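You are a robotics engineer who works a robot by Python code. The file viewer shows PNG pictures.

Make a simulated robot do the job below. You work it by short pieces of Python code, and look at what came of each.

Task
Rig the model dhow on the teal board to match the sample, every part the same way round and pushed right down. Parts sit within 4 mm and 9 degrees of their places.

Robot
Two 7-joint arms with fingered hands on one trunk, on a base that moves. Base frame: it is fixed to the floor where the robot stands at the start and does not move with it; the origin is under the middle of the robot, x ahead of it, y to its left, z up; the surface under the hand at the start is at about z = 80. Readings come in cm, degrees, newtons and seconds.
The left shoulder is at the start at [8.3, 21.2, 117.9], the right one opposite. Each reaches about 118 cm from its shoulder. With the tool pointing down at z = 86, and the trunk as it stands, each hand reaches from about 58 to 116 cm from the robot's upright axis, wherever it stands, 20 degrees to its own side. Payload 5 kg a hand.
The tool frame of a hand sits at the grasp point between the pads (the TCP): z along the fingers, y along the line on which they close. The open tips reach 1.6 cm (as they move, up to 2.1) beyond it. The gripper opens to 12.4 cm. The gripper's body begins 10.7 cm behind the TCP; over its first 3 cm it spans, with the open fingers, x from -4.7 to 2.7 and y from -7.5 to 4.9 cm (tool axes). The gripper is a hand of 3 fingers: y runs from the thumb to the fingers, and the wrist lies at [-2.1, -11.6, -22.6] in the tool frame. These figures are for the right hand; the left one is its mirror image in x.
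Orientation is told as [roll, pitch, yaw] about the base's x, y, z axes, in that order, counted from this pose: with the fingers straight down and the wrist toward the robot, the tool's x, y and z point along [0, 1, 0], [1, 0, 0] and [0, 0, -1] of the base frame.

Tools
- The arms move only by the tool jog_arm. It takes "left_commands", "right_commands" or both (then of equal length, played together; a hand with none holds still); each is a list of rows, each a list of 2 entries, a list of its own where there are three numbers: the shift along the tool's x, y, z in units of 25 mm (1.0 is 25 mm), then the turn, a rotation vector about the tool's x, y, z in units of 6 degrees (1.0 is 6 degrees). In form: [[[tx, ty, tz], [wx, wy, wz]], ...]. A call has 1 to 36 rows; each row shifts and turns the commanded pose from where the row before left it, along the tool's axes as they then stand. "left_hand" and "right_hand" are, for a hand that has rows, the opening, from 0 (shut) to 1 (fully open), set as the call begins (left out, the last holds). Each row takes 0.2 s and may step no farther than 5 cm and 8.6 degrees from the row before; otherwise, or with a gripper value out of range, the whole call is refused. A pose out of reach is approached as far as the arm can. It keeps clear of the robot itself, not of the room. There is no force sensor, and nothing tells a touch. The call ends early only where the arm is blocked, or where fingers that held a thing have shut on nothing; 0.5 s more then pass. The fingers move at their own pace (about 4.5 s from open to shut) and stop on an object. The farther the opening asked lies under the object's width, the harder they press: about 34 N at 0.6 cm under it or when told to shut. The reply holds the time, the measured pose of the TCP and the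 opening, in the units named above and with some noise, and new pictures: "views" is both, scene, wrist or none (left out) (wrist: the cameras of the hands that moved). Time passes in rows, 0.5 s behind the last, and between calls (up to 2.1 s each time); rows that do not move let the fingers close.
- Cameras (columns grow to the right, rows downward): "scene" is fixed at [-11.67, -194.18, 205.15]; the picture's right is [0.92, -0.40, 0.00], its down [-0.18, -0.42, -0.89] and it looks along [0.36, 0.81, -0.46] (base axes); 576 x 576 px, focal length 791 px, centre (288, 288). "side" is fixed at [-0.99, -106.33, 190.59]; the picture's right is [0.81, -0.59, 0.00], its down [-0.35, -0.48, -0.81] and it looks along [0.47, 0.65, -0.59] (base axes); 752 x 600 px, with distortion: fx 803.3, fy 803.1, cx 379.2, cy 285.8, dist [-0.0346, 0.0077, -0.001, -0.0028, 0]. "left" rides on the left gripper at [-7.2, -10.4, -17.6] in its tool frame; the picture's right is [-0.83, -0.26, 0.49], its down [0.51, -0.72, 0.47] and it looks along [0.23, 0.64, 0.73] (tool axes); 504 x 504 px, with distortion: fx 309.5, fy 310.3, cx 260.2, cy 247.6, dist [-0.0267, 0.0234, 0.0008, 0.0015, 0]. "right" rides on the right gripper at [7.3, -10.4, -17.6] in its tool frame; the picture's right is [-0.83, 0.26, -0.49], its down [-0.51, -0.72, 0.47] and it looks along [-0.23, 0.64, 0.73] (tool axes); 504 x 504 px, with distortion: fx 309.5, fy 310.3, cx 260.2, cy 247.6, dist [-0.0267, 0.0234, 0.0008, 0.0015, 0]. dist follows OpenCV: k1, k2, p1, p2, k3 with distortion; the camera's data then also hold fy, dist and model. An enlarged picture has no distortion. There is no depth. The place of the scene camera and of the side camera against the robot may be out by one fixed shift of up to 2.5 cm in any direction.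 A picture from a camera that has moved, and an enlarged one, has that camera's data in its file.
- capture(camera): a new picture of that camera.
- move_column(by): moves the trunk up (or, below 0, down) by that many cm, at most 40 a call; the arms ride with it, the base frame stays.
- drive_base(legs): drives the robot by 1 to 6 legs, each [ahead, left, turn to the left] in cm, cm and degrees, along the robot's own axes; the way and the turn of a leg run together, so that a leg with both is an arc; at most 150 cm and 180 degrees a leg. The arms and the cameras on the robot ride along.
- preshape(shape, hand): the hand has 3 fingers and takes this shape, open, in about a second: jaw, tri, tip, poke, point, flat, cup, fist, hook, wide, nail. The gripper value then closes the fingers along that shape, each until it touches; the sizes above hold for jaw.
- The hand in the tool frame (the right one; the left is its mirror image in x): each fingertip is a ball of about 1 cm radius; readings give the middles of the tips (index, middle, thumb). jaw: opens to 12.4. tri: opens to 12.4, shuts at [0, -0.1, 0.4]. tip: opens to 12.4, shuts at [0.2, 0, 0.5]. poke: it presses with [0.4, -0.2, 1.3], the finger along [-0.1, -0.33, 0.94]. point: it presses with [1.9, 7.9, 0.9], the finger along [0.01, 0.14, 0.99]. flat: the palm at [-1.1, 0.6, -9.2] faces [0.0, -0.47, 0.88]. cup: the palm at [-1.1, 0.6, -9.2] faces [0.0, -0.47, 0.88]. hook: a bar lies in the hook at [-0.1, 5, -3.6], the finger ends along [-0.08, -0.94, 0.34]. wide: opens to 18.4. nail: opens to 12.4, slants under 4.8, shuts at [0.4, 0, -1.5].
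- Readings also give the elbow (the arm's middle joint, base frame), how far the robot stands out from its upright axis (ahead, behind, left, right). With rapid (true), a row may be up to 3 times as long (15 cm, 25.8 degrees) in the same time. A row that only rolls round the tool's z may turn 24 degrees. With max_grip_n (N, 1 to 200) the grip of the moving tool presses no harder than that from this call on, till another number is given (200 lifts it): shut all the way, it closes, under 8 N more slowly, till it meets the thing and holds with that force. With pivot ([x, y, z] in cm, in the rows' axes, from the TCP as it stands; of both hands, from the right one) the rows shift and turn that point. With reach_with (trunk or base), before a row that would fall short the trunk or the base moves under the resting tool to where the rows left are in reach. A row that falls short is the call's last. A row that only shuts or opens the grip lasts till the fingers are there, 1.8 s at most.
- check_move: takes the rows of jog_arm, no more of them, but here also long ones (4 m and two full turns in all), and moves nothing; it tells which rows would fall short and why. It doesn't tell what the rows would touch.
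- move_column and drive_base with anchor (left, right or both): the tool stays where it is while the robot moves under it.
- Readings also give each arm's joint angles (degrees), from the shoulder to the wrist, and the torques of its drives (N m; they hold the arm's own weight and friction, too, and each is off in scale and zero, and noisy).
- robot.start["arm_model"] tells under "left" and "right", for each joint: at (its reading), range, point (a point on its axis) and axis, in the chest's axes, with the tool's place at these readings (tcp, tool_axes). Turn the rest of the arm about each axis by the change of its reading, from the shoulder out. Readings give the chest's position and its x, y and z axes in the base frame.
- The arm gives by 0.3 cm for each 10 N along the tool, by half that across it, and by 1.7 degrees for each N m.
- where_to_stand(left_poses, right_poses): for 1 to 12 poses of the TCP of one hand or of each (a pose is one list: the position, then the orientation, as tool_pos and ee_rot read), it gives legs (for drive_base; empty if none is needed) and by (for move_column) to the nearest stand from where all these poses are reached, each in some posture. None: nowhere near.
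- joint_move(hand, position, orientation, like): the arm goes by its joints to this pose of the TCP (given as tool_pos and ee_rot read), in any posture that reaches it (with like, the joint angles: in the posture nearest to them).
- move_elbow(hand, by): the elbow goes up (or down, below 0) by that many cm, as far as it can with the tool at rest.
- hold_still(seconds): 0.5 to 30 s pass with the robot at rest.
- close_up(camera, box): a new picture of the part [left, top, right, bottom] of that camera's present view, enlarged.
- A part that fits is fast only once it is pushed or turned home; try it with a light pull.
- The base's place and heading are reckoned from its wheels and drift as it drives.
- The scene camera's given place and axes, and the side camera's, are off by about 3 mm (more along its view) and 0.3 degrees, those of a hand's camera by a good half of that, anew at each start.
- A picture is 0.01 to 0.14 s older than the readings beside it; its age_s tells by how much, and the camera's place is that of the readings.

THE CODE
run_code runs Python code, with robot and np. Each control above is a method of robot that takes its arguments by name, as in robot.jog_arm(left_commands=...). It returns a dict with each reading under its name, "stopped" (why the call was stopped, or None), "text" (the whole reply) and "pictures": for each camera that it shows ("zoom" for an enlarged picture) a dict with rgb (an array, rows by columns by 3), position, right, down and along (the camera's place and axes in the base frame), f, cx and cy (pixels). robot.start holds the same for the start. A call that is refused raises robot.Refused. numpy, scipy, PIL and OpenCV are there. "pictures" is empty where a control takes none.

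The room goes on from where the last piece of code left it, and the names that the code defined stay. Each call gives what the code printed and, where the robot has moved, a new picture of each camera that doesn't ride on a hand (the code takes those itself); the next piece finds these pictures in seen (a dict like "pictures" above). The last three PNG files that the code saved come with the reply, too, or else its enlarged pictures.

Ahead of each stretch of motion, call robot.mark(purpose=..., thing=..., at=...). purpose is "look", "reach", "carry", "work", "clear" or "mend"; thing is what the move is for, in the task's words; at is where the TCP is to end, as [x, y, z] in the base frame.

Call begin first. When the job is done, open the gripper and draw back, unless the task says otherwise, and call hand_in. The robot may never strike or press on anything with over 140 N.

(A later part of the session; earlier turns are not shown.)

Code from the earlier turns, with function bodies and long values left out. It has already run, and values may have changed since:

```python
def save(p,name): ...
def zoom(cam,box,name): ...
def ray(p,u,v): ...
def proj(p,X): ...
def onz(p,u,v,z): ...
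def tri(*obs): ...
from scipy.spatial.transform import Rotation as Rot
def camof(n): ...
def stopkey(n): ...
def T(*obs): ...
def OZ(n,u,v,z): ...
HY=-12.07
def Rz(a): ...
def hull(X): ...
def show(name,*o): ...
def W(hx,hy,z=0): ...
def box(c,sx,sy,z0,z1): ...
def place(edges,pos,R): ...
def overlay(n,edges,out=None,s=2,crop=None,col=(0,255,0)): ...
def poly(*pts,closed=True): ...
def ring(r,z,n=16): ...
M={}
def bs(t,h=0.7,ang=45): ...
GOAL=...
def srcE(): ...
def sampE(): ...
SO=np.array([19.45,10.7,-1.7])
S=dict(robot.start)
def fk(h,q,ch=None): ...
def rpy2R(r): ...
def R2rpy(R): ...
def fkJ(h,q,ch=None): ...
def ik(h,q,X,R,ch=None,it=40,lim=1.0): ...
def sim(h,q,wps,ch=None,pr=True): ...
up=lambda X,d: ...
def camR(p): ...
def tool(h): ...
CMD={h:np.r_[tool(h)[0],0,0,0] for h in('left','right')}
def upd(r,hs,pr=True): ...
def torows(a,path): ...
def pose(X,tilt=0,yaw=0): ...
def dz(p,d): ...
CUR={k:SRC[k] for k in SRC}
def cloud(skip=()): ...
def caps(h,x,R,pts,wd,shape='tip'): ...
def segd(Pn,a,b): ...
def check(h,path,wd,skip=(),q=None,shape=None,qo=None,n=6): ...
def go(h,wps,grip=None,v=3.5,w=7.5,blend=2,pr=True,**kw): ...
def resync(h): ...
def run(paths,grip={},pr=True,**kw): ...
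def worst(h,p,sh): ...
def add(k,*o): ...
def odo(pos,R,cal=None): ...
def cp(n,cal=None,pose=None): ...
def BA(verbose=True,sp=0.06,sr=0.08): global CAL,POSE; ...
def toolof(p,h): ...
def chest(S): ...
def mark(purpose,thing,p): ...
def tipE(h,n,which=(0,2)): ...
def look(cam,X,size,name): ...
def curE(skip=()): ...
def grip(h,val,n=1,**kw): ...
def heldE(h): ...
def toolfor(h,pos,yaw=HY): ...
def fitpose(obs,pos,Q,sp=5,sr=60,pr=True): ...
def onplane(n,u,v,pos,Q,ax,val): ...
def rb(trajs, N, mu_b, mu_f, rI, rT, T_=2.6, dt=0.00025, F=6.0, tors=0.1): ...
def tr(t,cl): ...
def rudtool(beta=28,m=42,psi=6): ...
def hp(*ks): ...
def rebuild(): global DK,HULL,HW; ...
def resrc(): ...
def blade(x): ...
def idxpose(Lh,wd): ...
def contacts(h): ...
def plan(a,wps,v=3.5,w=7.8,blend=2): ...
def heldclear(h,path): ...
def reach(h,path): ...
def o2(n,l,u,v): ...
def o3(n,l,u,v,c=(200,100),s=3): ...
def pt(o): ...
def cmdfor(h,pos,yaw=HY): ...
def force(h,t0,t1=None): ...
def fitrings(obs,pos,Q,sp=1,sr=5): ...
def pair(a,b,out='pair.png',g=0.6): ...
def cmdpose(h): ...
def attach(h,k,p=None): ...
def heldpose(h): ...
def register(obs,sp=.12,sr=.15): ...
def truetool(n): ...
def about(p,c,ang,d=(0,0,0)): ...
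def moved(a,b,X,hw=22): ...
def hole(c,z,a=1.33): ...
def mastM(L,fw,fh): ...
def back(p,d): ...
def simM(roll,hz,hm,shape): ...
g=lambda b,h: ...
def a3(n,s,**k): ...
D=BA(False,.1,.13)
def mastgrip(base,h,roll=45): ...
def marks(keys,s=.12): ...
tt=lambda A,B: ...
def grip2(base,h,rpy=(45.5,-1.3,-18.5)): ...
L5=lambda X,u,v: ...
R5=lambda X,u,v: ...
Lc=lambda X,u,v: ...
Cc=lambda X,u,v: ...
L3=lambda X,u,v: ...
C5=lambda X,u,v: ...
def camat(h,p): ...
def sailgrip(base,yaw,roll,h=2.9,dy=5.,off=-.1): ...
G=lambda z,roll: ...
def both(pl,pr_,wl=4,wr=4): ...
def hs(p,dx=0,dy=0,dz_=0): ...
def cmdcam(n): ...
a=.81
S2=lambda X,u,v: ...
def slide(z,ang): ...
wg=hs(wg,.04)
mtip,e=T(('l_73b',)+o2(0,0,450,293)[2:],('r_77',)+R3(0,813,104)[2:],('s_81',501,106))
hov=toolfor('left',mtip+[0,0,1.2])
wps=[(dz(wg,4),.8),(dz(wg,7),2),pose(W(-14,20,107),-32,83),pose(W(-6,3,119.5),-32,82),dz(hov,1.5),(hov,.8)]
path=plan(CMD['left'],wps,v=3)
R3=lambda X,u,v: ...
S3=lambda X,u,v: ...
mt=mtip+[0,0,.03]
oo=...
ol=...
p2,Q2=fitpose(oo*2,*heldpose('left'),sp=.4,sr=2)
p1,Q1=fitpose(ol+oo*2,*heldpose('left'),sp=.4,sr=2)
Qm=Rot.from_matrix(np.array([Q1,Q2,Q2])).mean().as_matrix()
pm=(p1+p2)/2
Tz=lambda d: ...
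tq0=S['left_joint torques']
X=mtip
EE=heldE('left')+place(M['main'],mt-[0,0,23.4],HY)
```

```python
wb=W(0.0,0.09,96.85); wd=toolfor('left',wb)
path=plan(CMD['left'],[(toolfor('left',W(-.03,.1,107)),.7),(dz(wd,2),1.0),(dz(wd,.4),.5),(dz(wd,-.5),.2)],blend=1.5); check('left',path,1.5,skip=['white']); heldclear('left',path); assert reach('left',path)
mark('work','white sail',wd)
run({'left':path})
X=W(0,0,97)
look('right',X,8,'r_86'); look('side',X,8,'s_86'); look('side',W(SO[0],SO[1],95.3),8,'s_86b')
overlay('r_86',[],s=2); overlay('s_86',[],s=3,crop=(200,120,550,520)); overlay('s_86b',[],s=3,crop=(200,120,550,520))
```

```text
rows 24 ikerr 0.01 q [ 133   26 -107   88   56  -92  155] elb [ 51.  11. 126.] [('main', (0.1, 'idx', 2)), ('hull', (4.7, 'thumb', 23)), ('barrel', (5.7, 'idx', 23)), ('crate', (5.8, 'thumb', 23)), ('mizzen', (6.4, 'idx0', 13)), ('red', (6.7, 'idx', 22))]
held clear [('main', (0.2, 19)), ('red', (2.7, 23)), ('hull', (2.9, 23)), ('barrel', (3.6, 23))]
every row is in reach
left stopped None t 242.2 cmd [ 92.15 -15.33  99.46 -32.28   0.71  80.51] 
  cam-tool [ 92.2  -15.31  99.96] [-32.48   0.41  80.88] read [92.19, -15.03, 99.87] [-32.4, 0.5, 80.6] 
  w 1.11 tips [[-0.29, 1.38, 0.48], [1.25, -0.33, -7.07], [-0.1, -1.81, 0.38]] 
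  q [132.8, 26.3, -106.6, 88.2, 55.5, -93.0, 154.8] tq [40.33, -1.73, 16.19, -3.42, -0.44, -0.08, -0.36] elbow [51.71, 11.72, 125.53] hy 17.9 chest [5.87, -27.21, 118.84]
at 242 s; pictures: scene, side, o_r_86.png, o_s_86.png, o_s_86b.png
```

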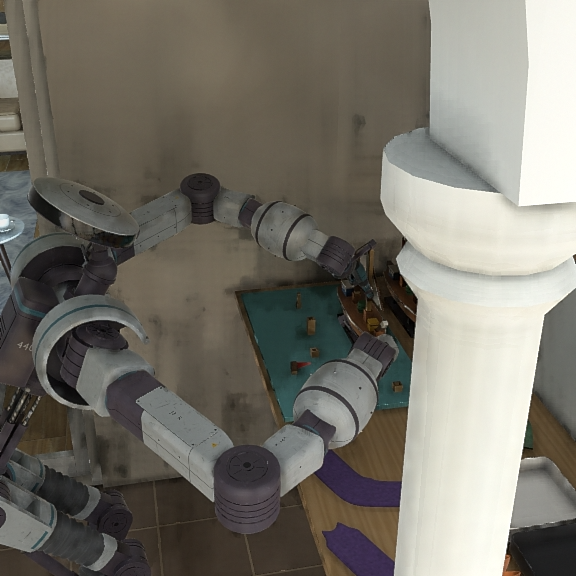

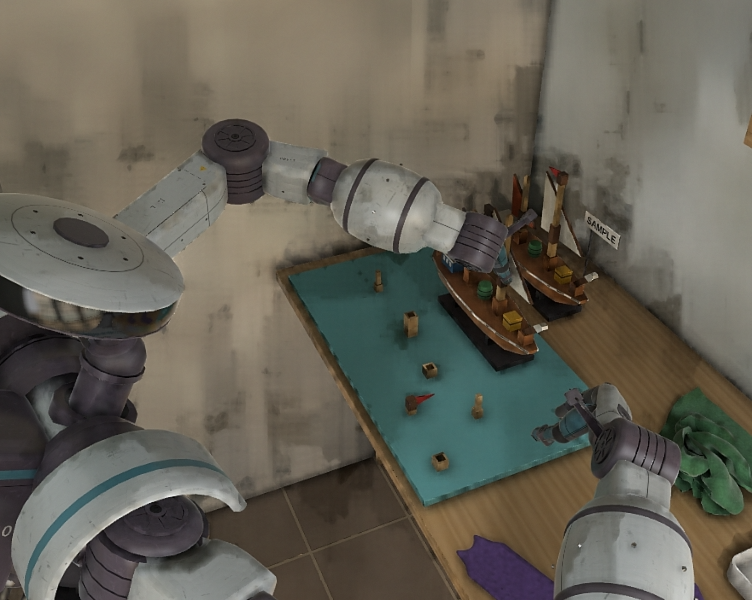

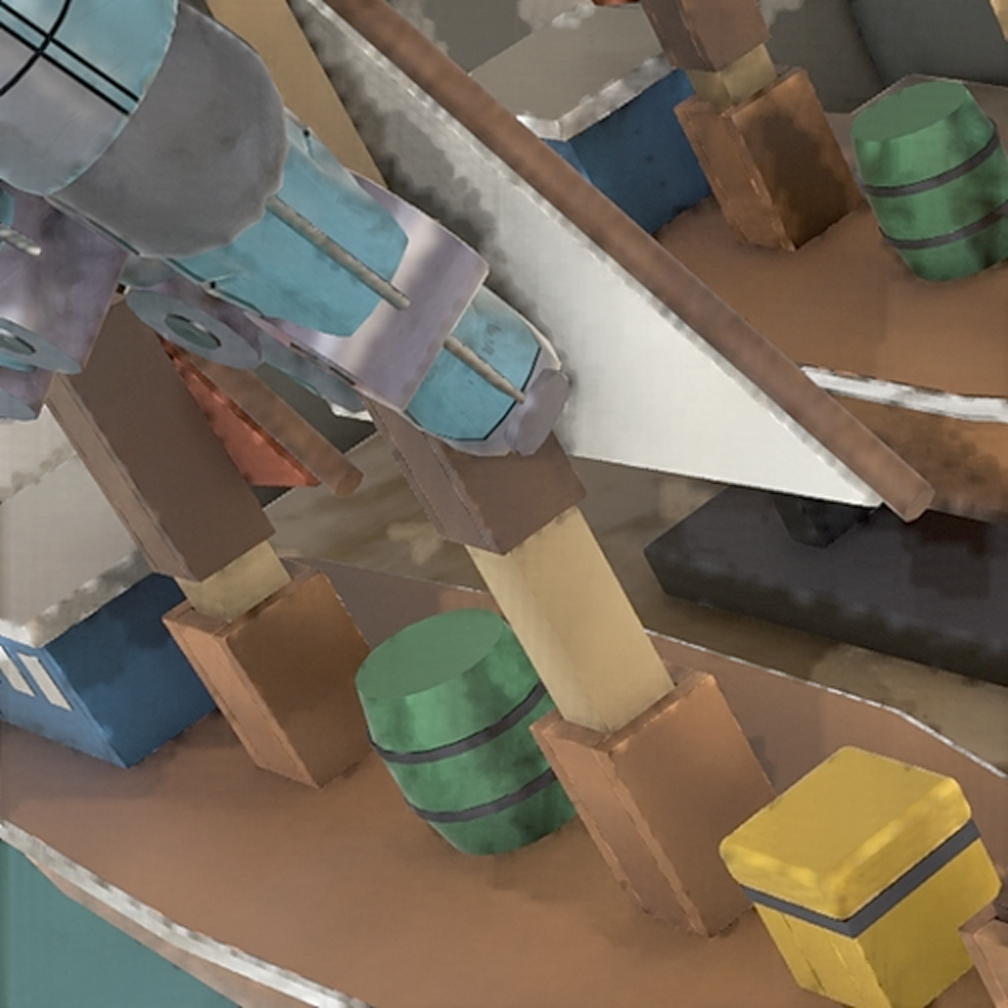

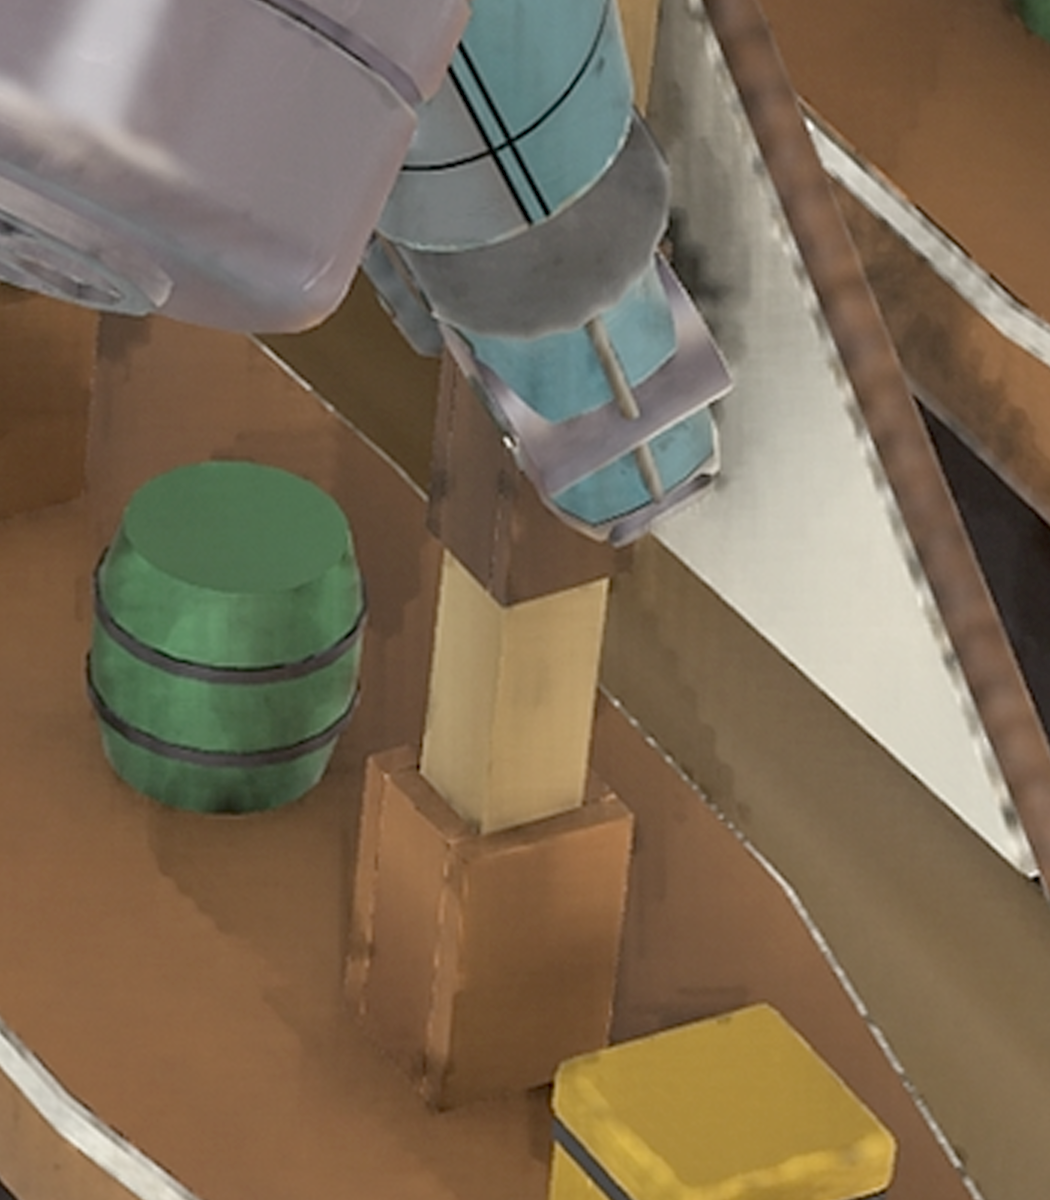

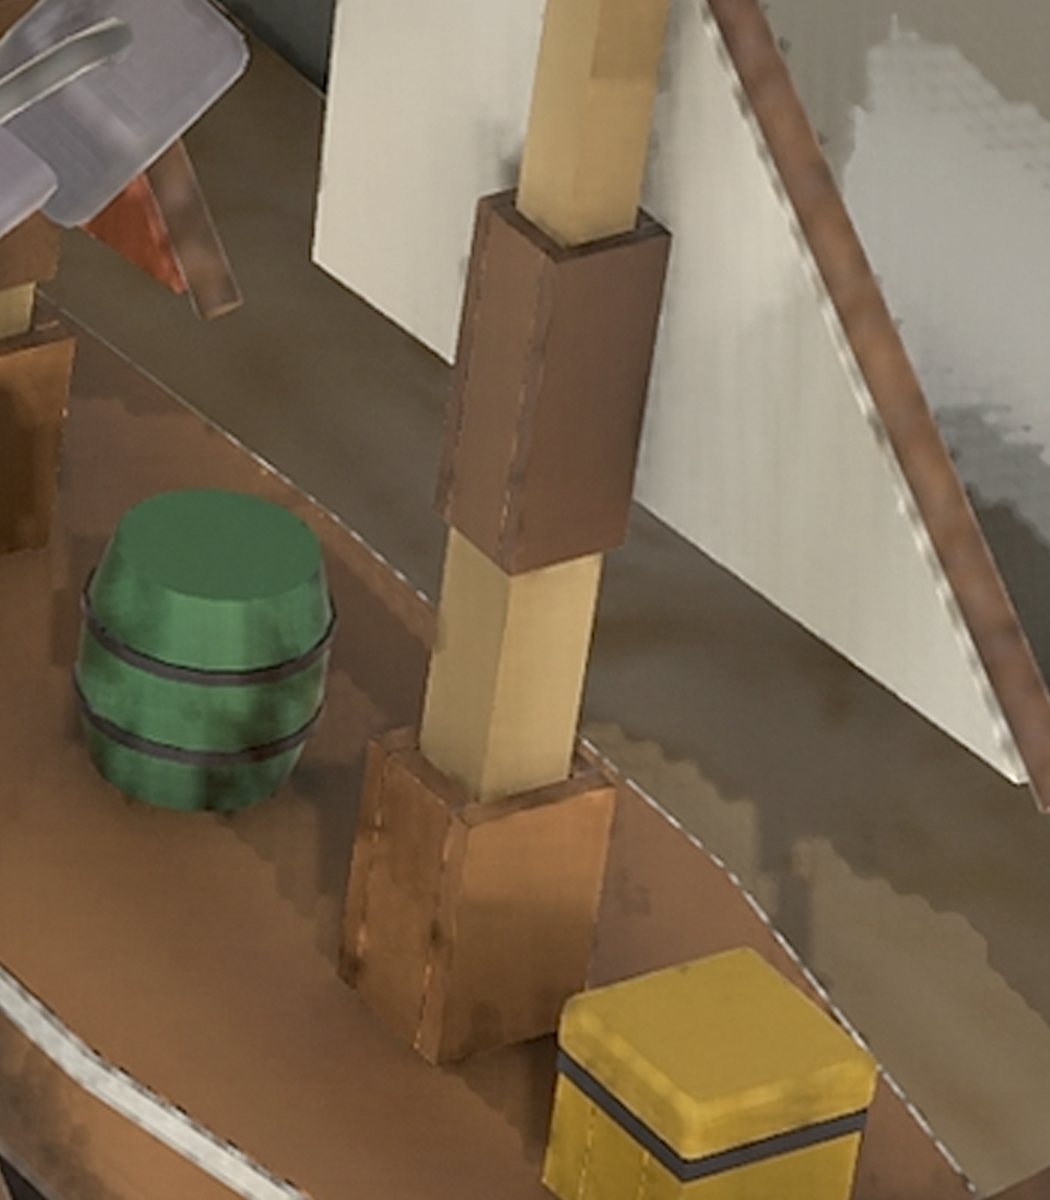

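```python
CUR['white']=(W(.06,.09,96.85),HY)
print([hull(D[k][0]) for k in('pen_b','pen_cb','pen_tip')],hull(CUR['pennant'][0]))
CUR['pennant']=(W(-24.85,-10.91,82.97),HY-90)
rpy=[-8,0,-97.5]
pg=np.r_[CUR['pennant'][0]+[0,0,1.22]-rpy2R(rpy)@[-.18,-.18,.38],rpy]
a0=dz(wd,-.05)
wps=[(back(a0,4.5),1.5),pose(W(-12,-1.5,104),-26,62),pose(W(-23,-9,98),-12,-55),dz(pg,7),(dz(pg,2.8),1.5)]
path=plan(a0,wps,v=3,w=7.8); q=check('left',path,3.8); check('left',plan(path[-1],[pg],1),3,q=q); assert reach('left',path)
mark('clear','white sail',back(a0,4.5))
run({'left':np.array([a0]*4)},{'left':3.8/12},pr=False); print(S['left_width'])
assert S['left_width']>2.3
mark('reach','pennant',pg)
run({'left':path})
Xp=CUR['pennant'][0]+[0,0,2]
look('left',Xp,11,'l_87'); cmdcam('l_87'); look('right',Xp,11,'r_87'); look('side',W(8,8,99),36,'s_87')
for n in('l_87','r_87'): overlay(n,curE()+tipE('left',n),s=2)
overlay('s_87',[],s=2)
```

```text
[array([-25.66, -10.11,  85.27]), array([-25.66, -11.72,  82.94]), array([-19.85, -10.91,  84.45])] [-24.86 -10.91  83.01]
rows 32 ikerr 0.02 q [119  43 -97  98 121 -62 -51] elb [ 45.  23. 116.] [('white', (1.0, 'idx', 1)), ('main', (1.3, 'idx', 0)), ('pennant', (1.6, 'thumb', 31)), ('table', (3.9, 'idx', 31)), ('hull', (5.7, 'idx', 0)), ('barrel', (6.0, 'idx', 0))]
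rows 5 ikerr 0.01 q [117  43 -98  97 120 -60 -52] elb [ 45.  23. 115.] [('pennant', (0.5, 'thumb', 2)), ('table', (1.1, 'idx', 4)), ('main', (13.4, 'wrist', 4)), ('wall', (13.6, 'elbow', 0)), ('white', (13.7, 'wrist', 4)), ('rholder', (15.1, 'wrist', 4))]
every row is in reach
3.17
left stopped None t 250.2 cmd [ 66.44 -21.08  87.34  -8.     0.   -97.5 ] 
  cam-tool [ 66.64 -21.21  87.55] [ -8.13  -0.12 -97.14] read [66.62, -20.88, 87.52] [-8.1, -0.2, -97.4] 
  w 3.71 tips [[-0.07, 2.94, 0.59], [1.27, -0.3, -5.57], [0.07, -3.07, 0.38]] 
  q [119.1, 43.0, -96.8, 97.4, 121.0, -61.5, -50.7] tq [39.09, 0.99, 20.08, -0.97, 1.16, 0.61, -0.12] elbow [45.43, 23.82, 115.92] hy 28.4 chest [6.07, -27.3, 118.81]
cmdcam [-0.17  0.11 -0.2   0.1  -0.14 -0.36]
at 250 s; pictures: scene, side, o_l_87.png, o_r_87.png, o_s_87.png
```

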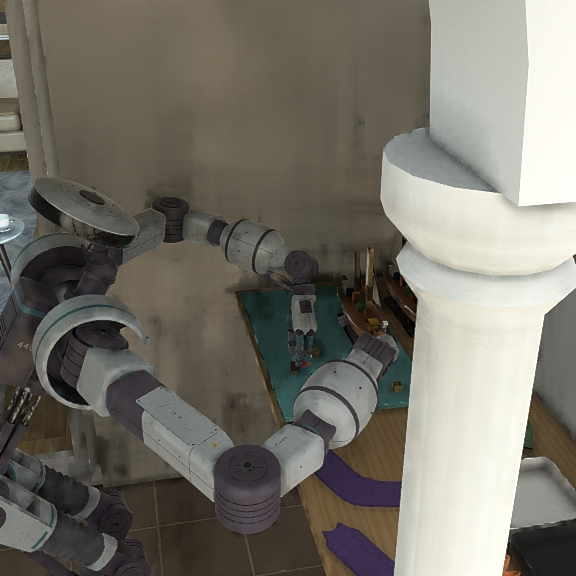

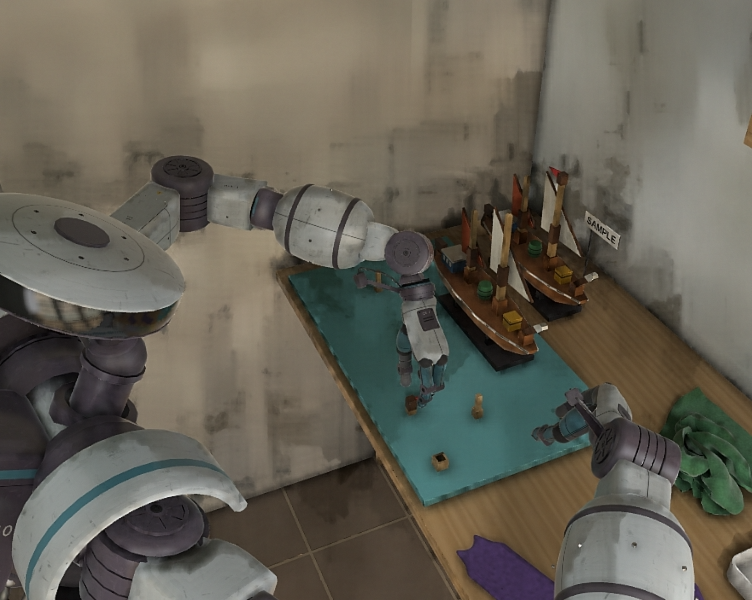

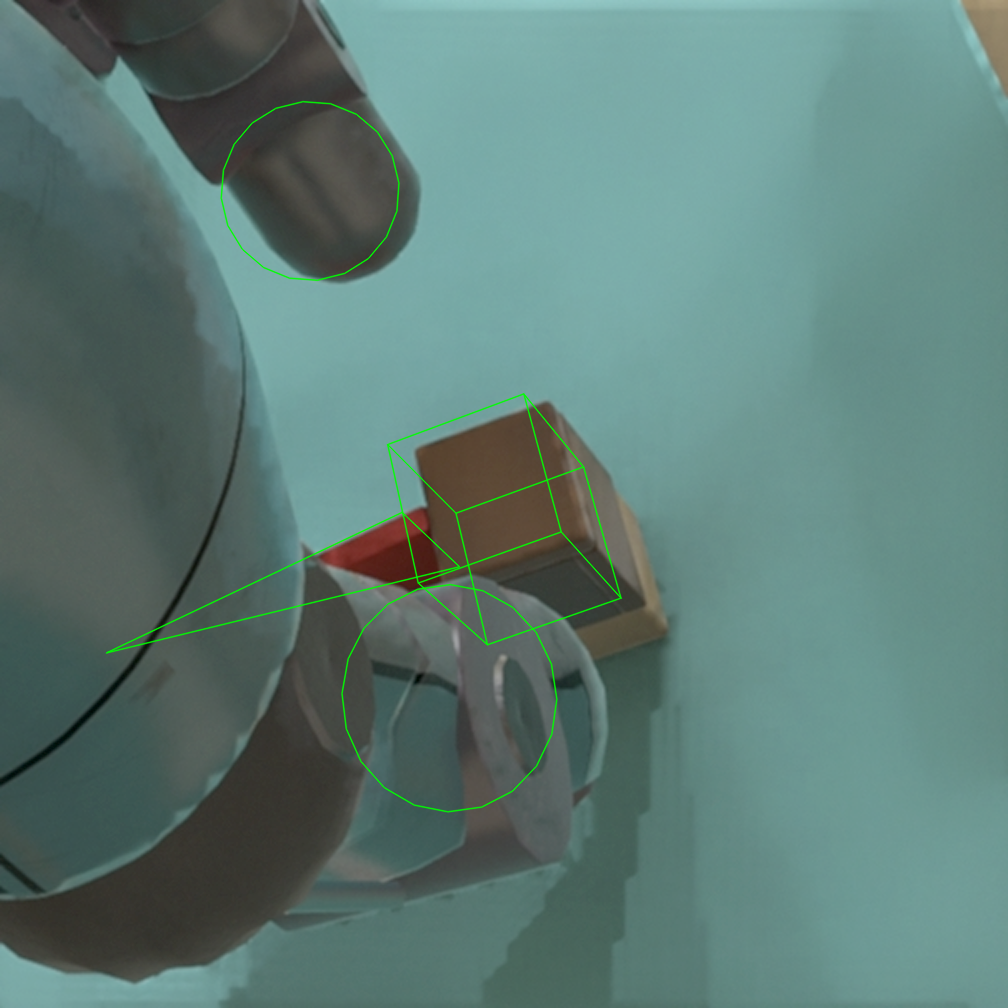

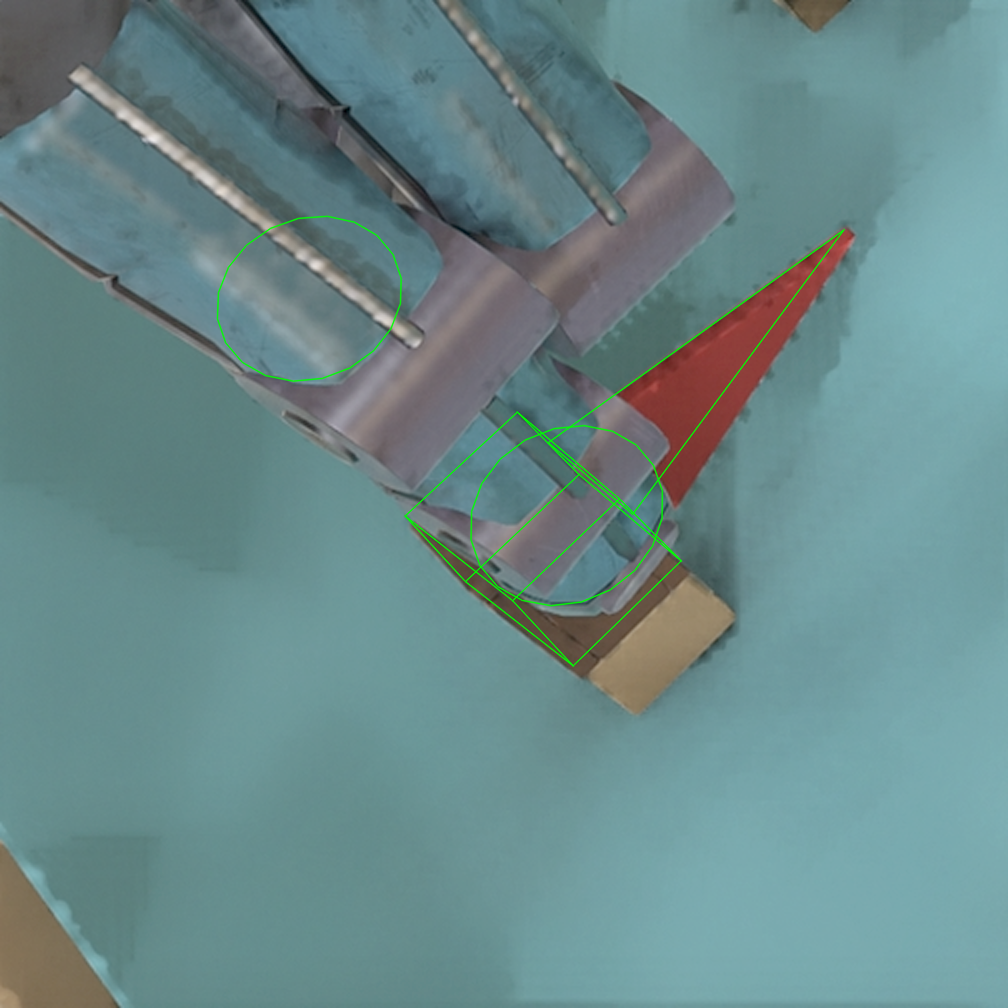

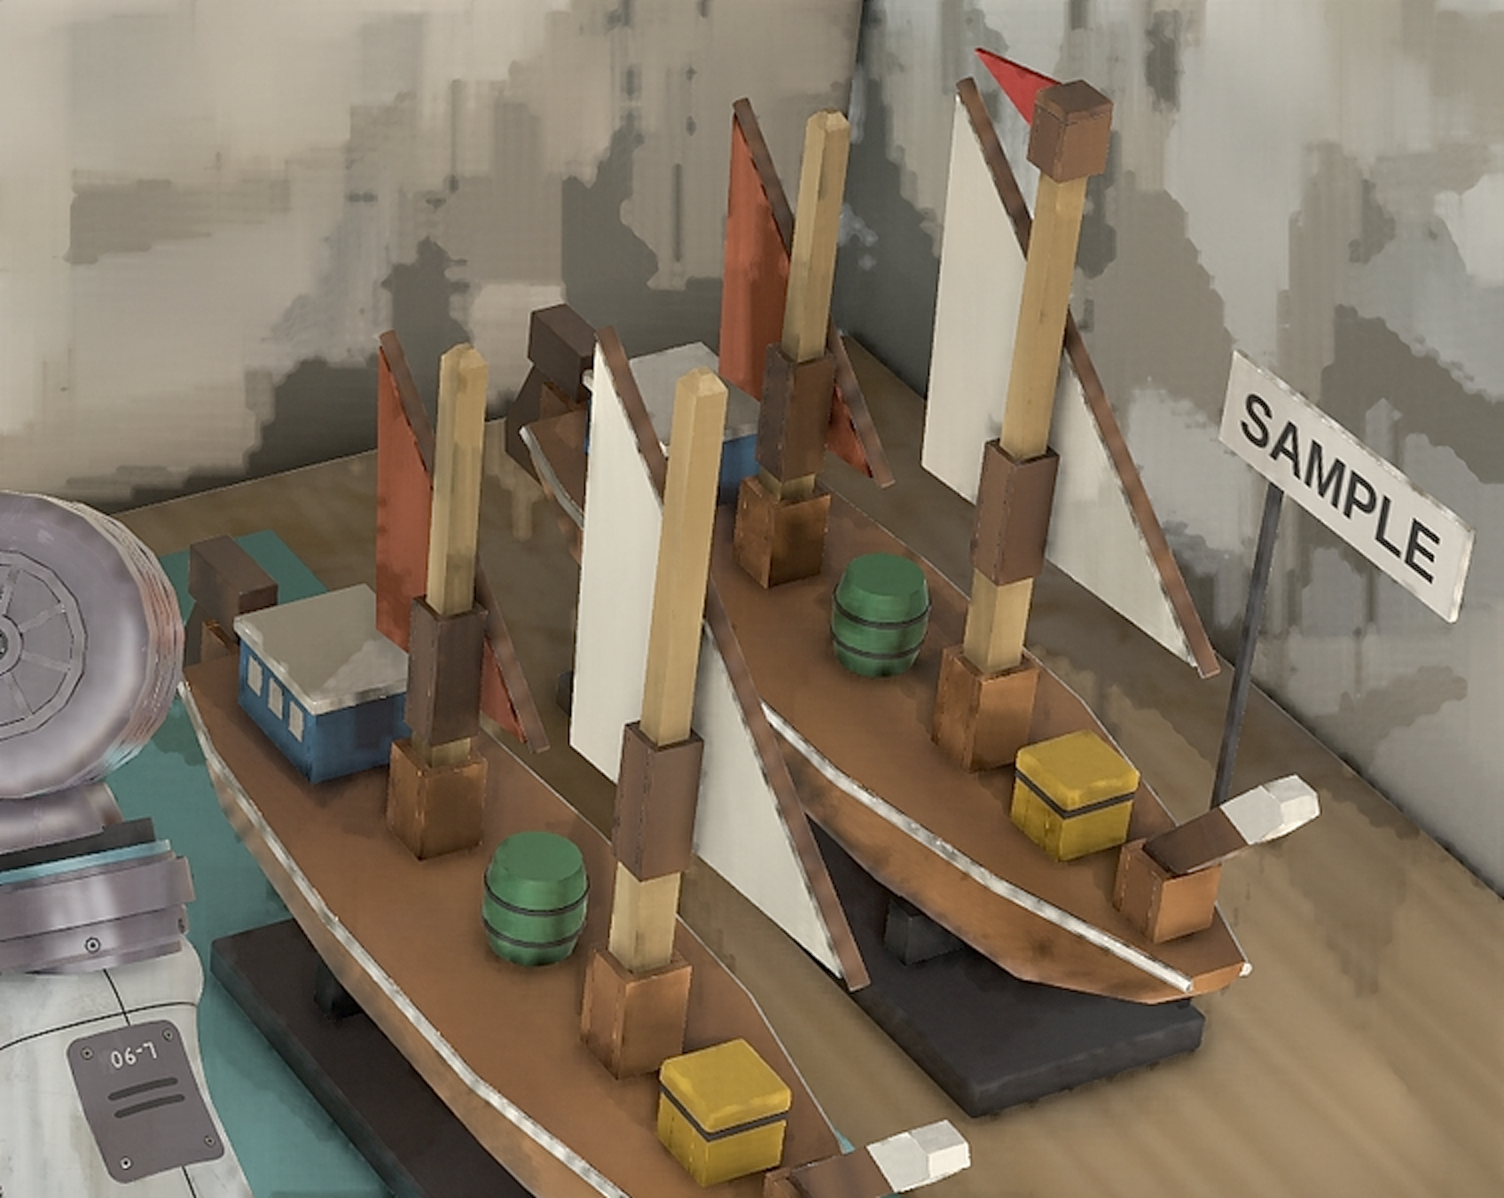

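```python
d=np.array([-.2,.1,-.15]); pg[:3]+=d
go('left',[dz(pg,1.5),pg],grip=2.7/12,v=.7,blend=1,pr=False)
look('left',Xp,10,'l_88')
grip('left',0,max_grip_n=9,pr=False)
if S['left_width']>1.9: grip('left',0,pr=False)
print(S['left_width'],S['left_fingertips'])
look('left',Xp,10,'l_89'); look('right',Xp,11,'r_89'); look('side',Xp,8,'s_89')
pair('l_88','l_89'); overlay('r_89',curE(),s=2); overlay('s_89',curE(),s=3,crop=(200,120,550,470))
```

```text
1.53 [[-0.36, 1.36, 0.53], [1.32, -0.45, -6.42], [0.03, -1.84, 0.37]]
at 253 s; pictures: scene, side, pair.png, o_r_89.png, o_s_89.png
```

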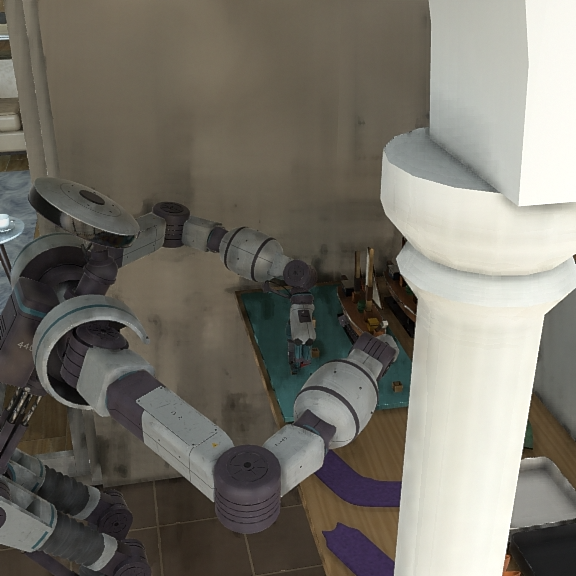

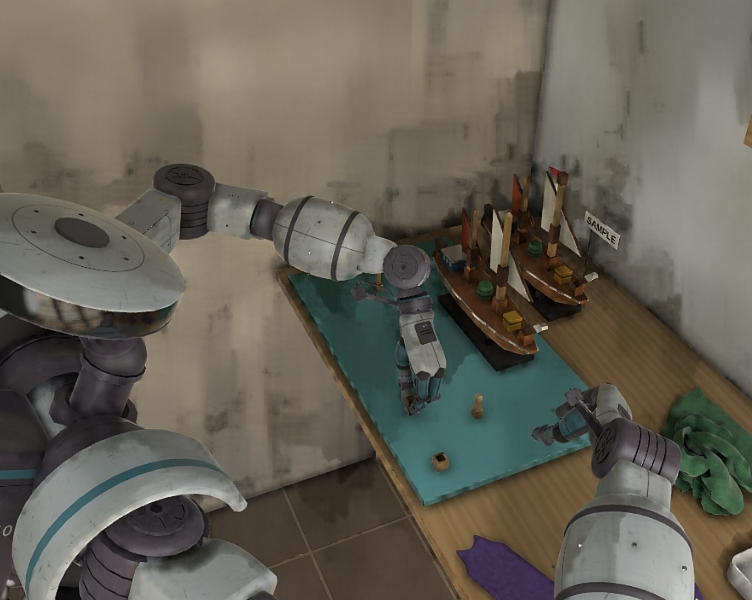

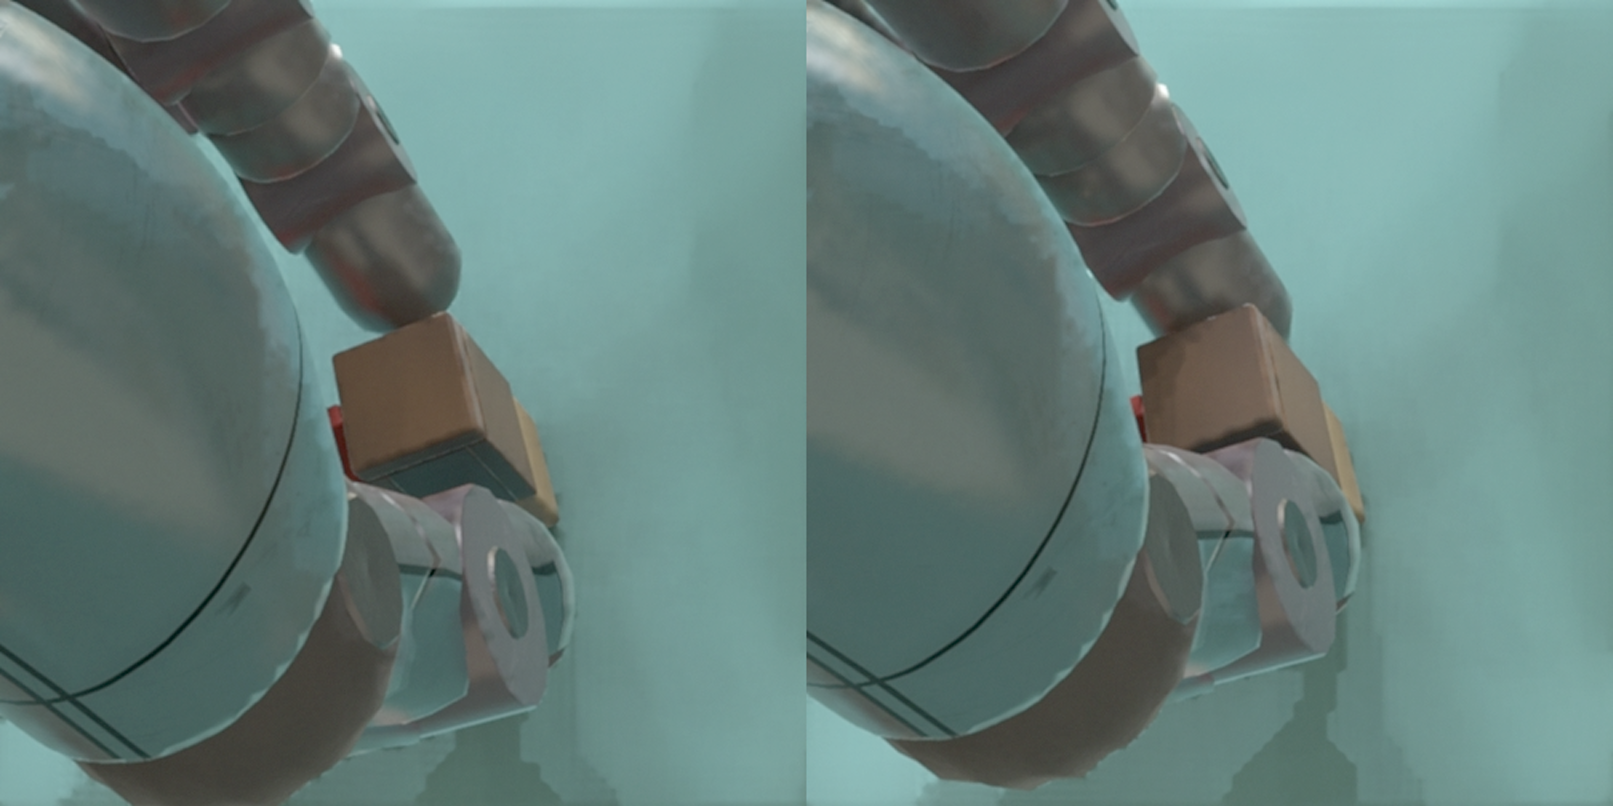

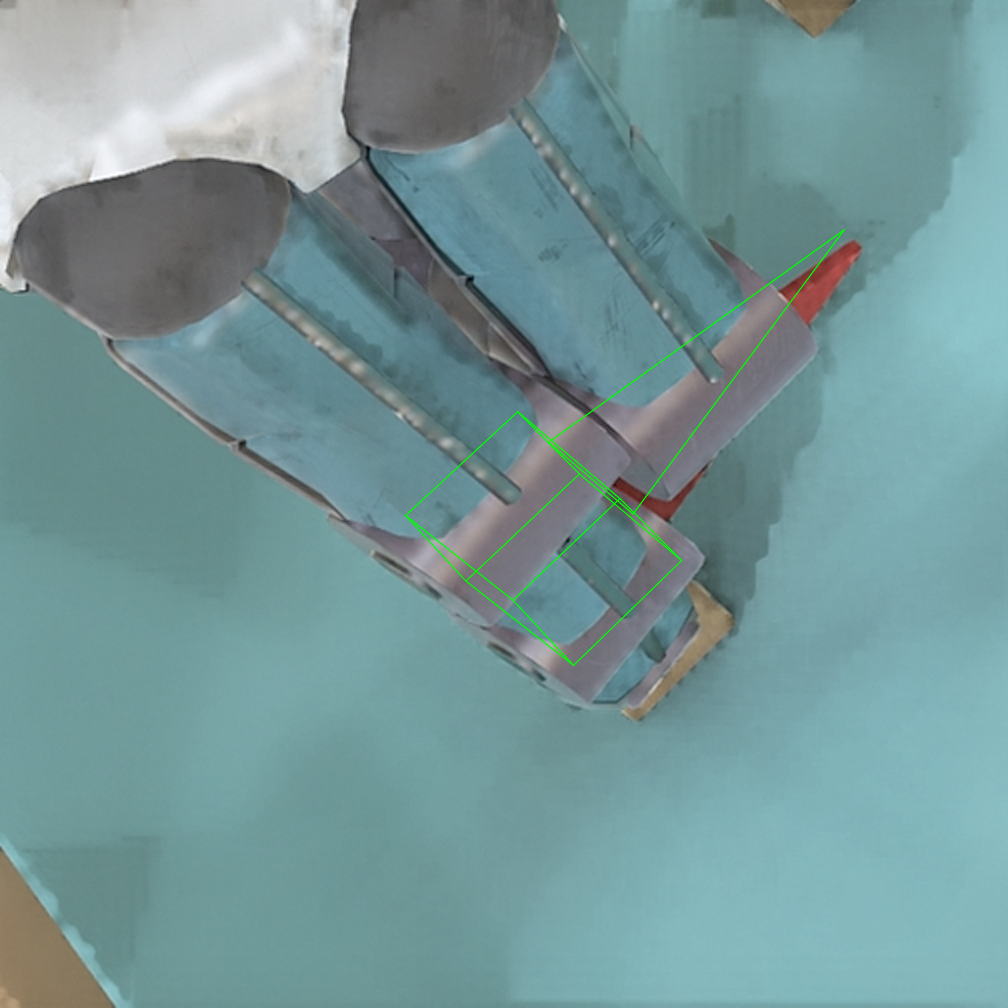

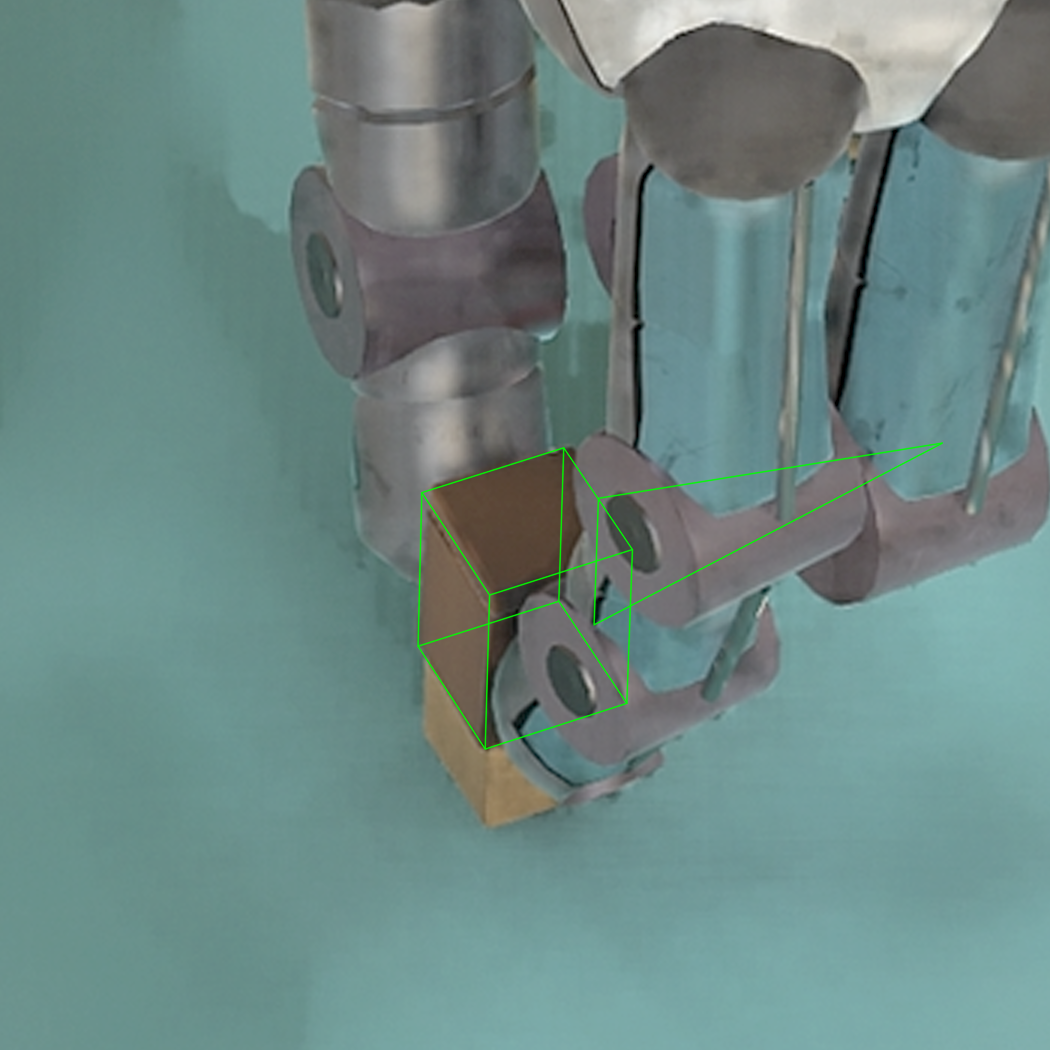

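```python
attach('left','pennant',(CUR['pennant'][0]+d,HY-90))
print(mt, hull(mt)); print(M['pennant'][:3]); print(SO)
print({k:(np.round(hull(v[0]),2),v[1] if np.isscalar(v[1]) else '..') for k,v in CUR.items()})
look('side',W(8,0,110),30,'s_90')
look('right',W(0,0,113),12,'r_90')
look('side',W(-10,0,98),70,'s_91')
print(S['left_joint angles'],S['left_elbow'] if 'left_elbow' in S else list(S.keys()))
```

```text
held [-0.01 -0.18  1.59] at hull [-25.07 -10.85  82.82] tilt [ -0.   0. -90.]
[ 92.87 -15.31 113.3 ] [  0.02   0.1  113.3 ]
[array([[-0.82, -0.82,  0.  ],
       [ 0.82, -0.82,  0.  ]]), array([[ 0.82, -0.82,  0.  ],
       [ 0.82,  0.82,  0.  ]]), array([[ 0.82,  0.82,  0.  ],
       [-0.82,  0.82,  0.  ]])]
[19.45 10.7  -1.7 ]
{'mizzen': (array([ 0.06, 11.98, 90.13]), -12.07), 'main': (array([ 0.06,  0.09, 89.88]), -12.07), 'crate': (array([ 0.05, -4.88, 89.88]), -12.07), 'cabin': (array([ 0.06, 18.54, 89.88]), -12.07), 'barrel': (array([ 0.03,  6.05, 89.97]), -12.07), 'pennant': (array([-24.85, -10.91,  82.97]), -102.07), 'red': (array([ 0.06, 11.98, 93.93]), -12.07), 'white': (array([ 0.06,  0.09, 96.85]), -12.07), 'rudder': (array([ 0.06, 24.66, 89.84]), -12.07), 'bowsprit': (array([ 0.06, -9.92, 90.08]), -12.07), 'rholder': (array([-14.9,  10. ,  81.8]), -12.07), 'mholder': (array([  1.05, -24.87,  81.8 ]), -12.07)}
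[116.6, 43.0, -96.9, 97.2, 119.4, -60.1, -51.6] [45.09, 23.76, 114.1]
at 253 s; pictures: s_90.png, r_90.png, s_91.png
```

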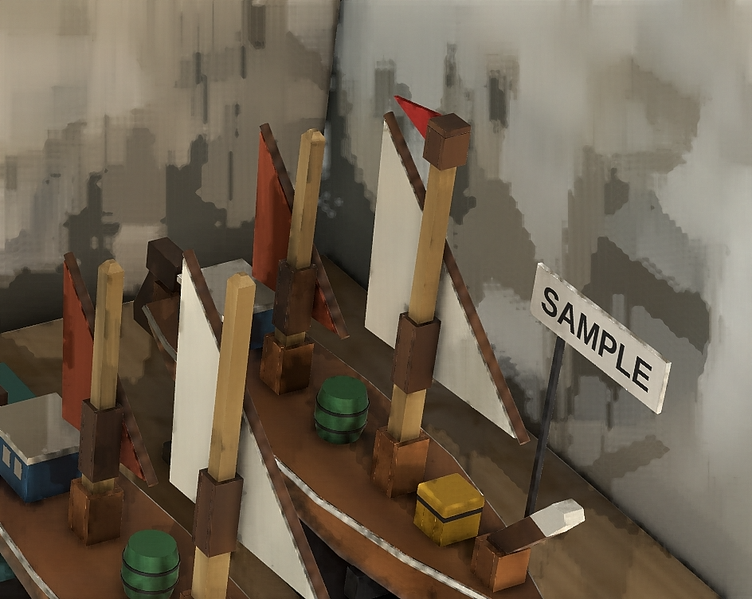

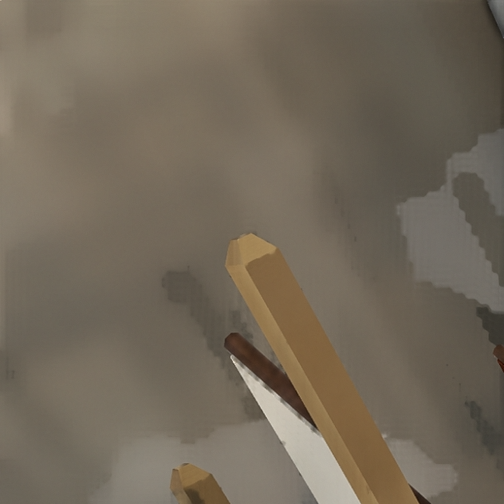

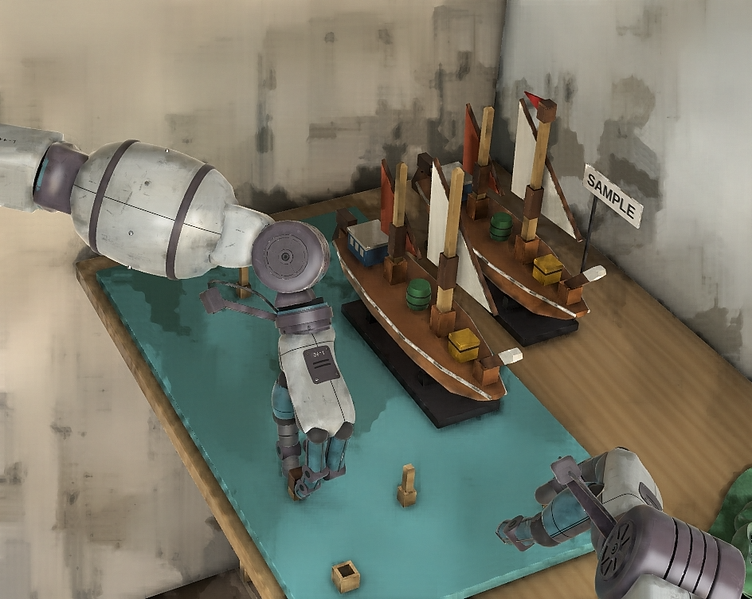

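```python
ph=toolfor('left',mt+[0,0,1.3]); print(ph,hull(ph[:3]))
p0=CMD['left'].copy()
w1=dz(p0,3.0)
w2=dz(p0,8); w2[5]=p0[5]+8
w3=np.r_[W(-13,-4,117.5),ph[3:]]; w3[5]-=12
w4=np.r_[W(-3,-0.3,118.3),ph[3:]]
w5=dz(ph,1.2)
path=plan(p0,[(w1,0.7),(w2,2.5),w3,(w4,3.0),(w5,1.5),(ph,0.7)],v=3.5,w=7.5,blend=2)
check('left',path,1.6,skip=('pennant',)); heldclear('left',path); reach('left',np.vstack([path,dz(ph,-3.6)]))
print(np.round(path,1))
```

```text
[ 93.07 -15.1  116.18  -8.     0.    -7.5 ] [  0.19   0.34 116.18]
rows 26 ikerr 0.01 q [ 146   34 -106   76   95  -59   38] elb [ 46.  17. 134.] [('table', (1.1, 'idx', 0)), ('main', (1.9, 'thumb', 25)), ('white', (7.4, 'idx', 25)), ('wall', (11.0, 'elbow', 11)), ('mizzen', (13.3, 'thumb', 25)), ('rholder', (15.1, 'wrist', 0))]
held clear [('main', (1.4, 25)), ('white', (6.0, 25)), ('mizzen', (10.9, 25)), ('hull', (16.5, 8))]
every row is in reach
[[ 66.2 -21.   84.6  -8.    0.  -97.5]
 [ 66.2 -21.   85.   -8.    0.  -97.5]
 [ 66.2 -21.   85.7  -8.    0.  -97.5]
 [ 66.2 -21.   86.4  -8.    0.  -97.5]
 [ 66.2 -21.   87.2  -8.    0.  -97.2]
 [ 66.2 -21.   88.8  -8.    0.  -95.2]
 [ 66.3 -21.   91.1  -8.    0.  -91.3]
 [ 67.  -20.7  93.6  -8.    0.  -85.8]
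 [ 68.2 -20.3  96.2  -8.    0.  -78.8]
 [ 69.6 -19.9  98.8  -8.    0.  -71.6]
 [ 70.9 -19.4 101.4  -8.    0.  -64.3]
 [ 72.3 -18.9 104.   -8.    0.  -57.1]
 [ 73.6 -18.5 106.6  -8.    0.  -49.8]
 [ 75.  -18.  109.2  -8.    0.  -42.6]
 [ 76.3 -17.6 111.8  -8.    0.  -35.3]
 [ 77.7 -17.1 114.4  -8.    0.  -28.1]
 [ 79.3 -16.7 116.6  -8.    0.  -21.5]
 [ 81.6 -16.3 117.6  -8.    0.  -16.9]
 [ 84.5 -15.8 117.9  -8.    0.  -13.6]
 [ 87.3 -15.4 118.1  -8.    0.  -10.3]
 [ 89.7 -15.2 118.1  -8.    0.   -8.2]
 [ 91.4 -15.1 117.8  -8.    0.   -7.5]
 [ 92.6 -15.1 117.4  -8.    0.   -7.5]
 [ 93.1 -15.1 116.8  -8.    0.   -7.5]
 [ 93.1 -15.1 116.3  -8.    0.   -7.5]
 [ 93.1 -15.1 116.2  -8.    0.   -7.5]]
at 253 s; pictures: scene, side
```

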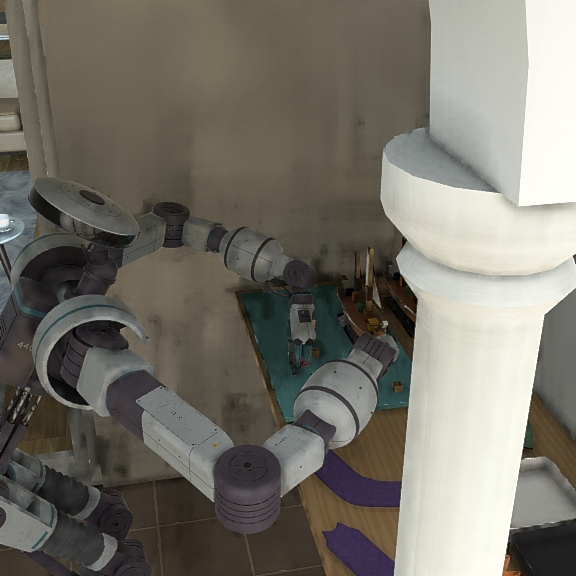

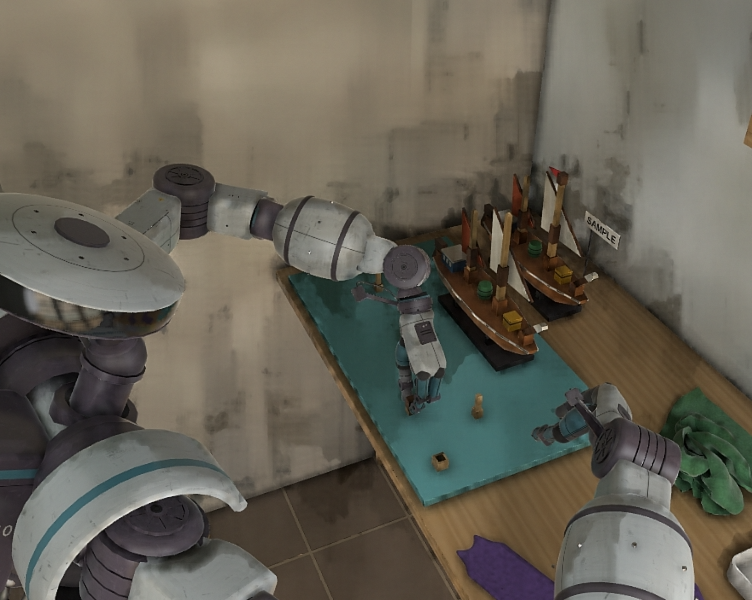

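```python
mark('carry','pennant',ph)
run({'left':path[:5]})
print(S['left_width'])
look('side',heldpose('left')[0]+[0,0,-1],14,'s_92')
look('left',heldpose('left')[0],10,'l_92')
overlay('s_90',place(M['main'],*CUR['main'])+place(M['pennant'],W(0.06,0.09,111.5)+Rz(HY)@SO,HY),s=2)
overlay('l_92',heldE('left'),s=2)
overlay('s_92',heldE('left'),s=1)
```

```text
left stopped None t 254.8 cmd [ 66.24 -20.98  87.22  -8.     0.   -97.18] 
  cam-tool [ 66.36 -21.13  87.41] [ -8.05  -0.06 -97.04] read [66.4, -20.71, 87.41] [-8.1, 0.1, -97.3] 
  w 1.34 tips [[-0.36, 1.36, 0.53], [1.29, -0.3, -7.05], [0.03, -1.84, 0.37]] 
  q [118.8, 43.3, -96.7, 97.9, 120.7, -61.4, -50.5] tq [38.26, 1.44, 19.57, -2.29, 1.2, 0.53, 0.02] elbow [45.19, 23.88, 115.95] hy 28.5 chest [6.04, -27.32, 118.87]
1.34
at 255 s; pictures: scene, side, o_s_90.png, o_l_92.png, o_s_92.png
```

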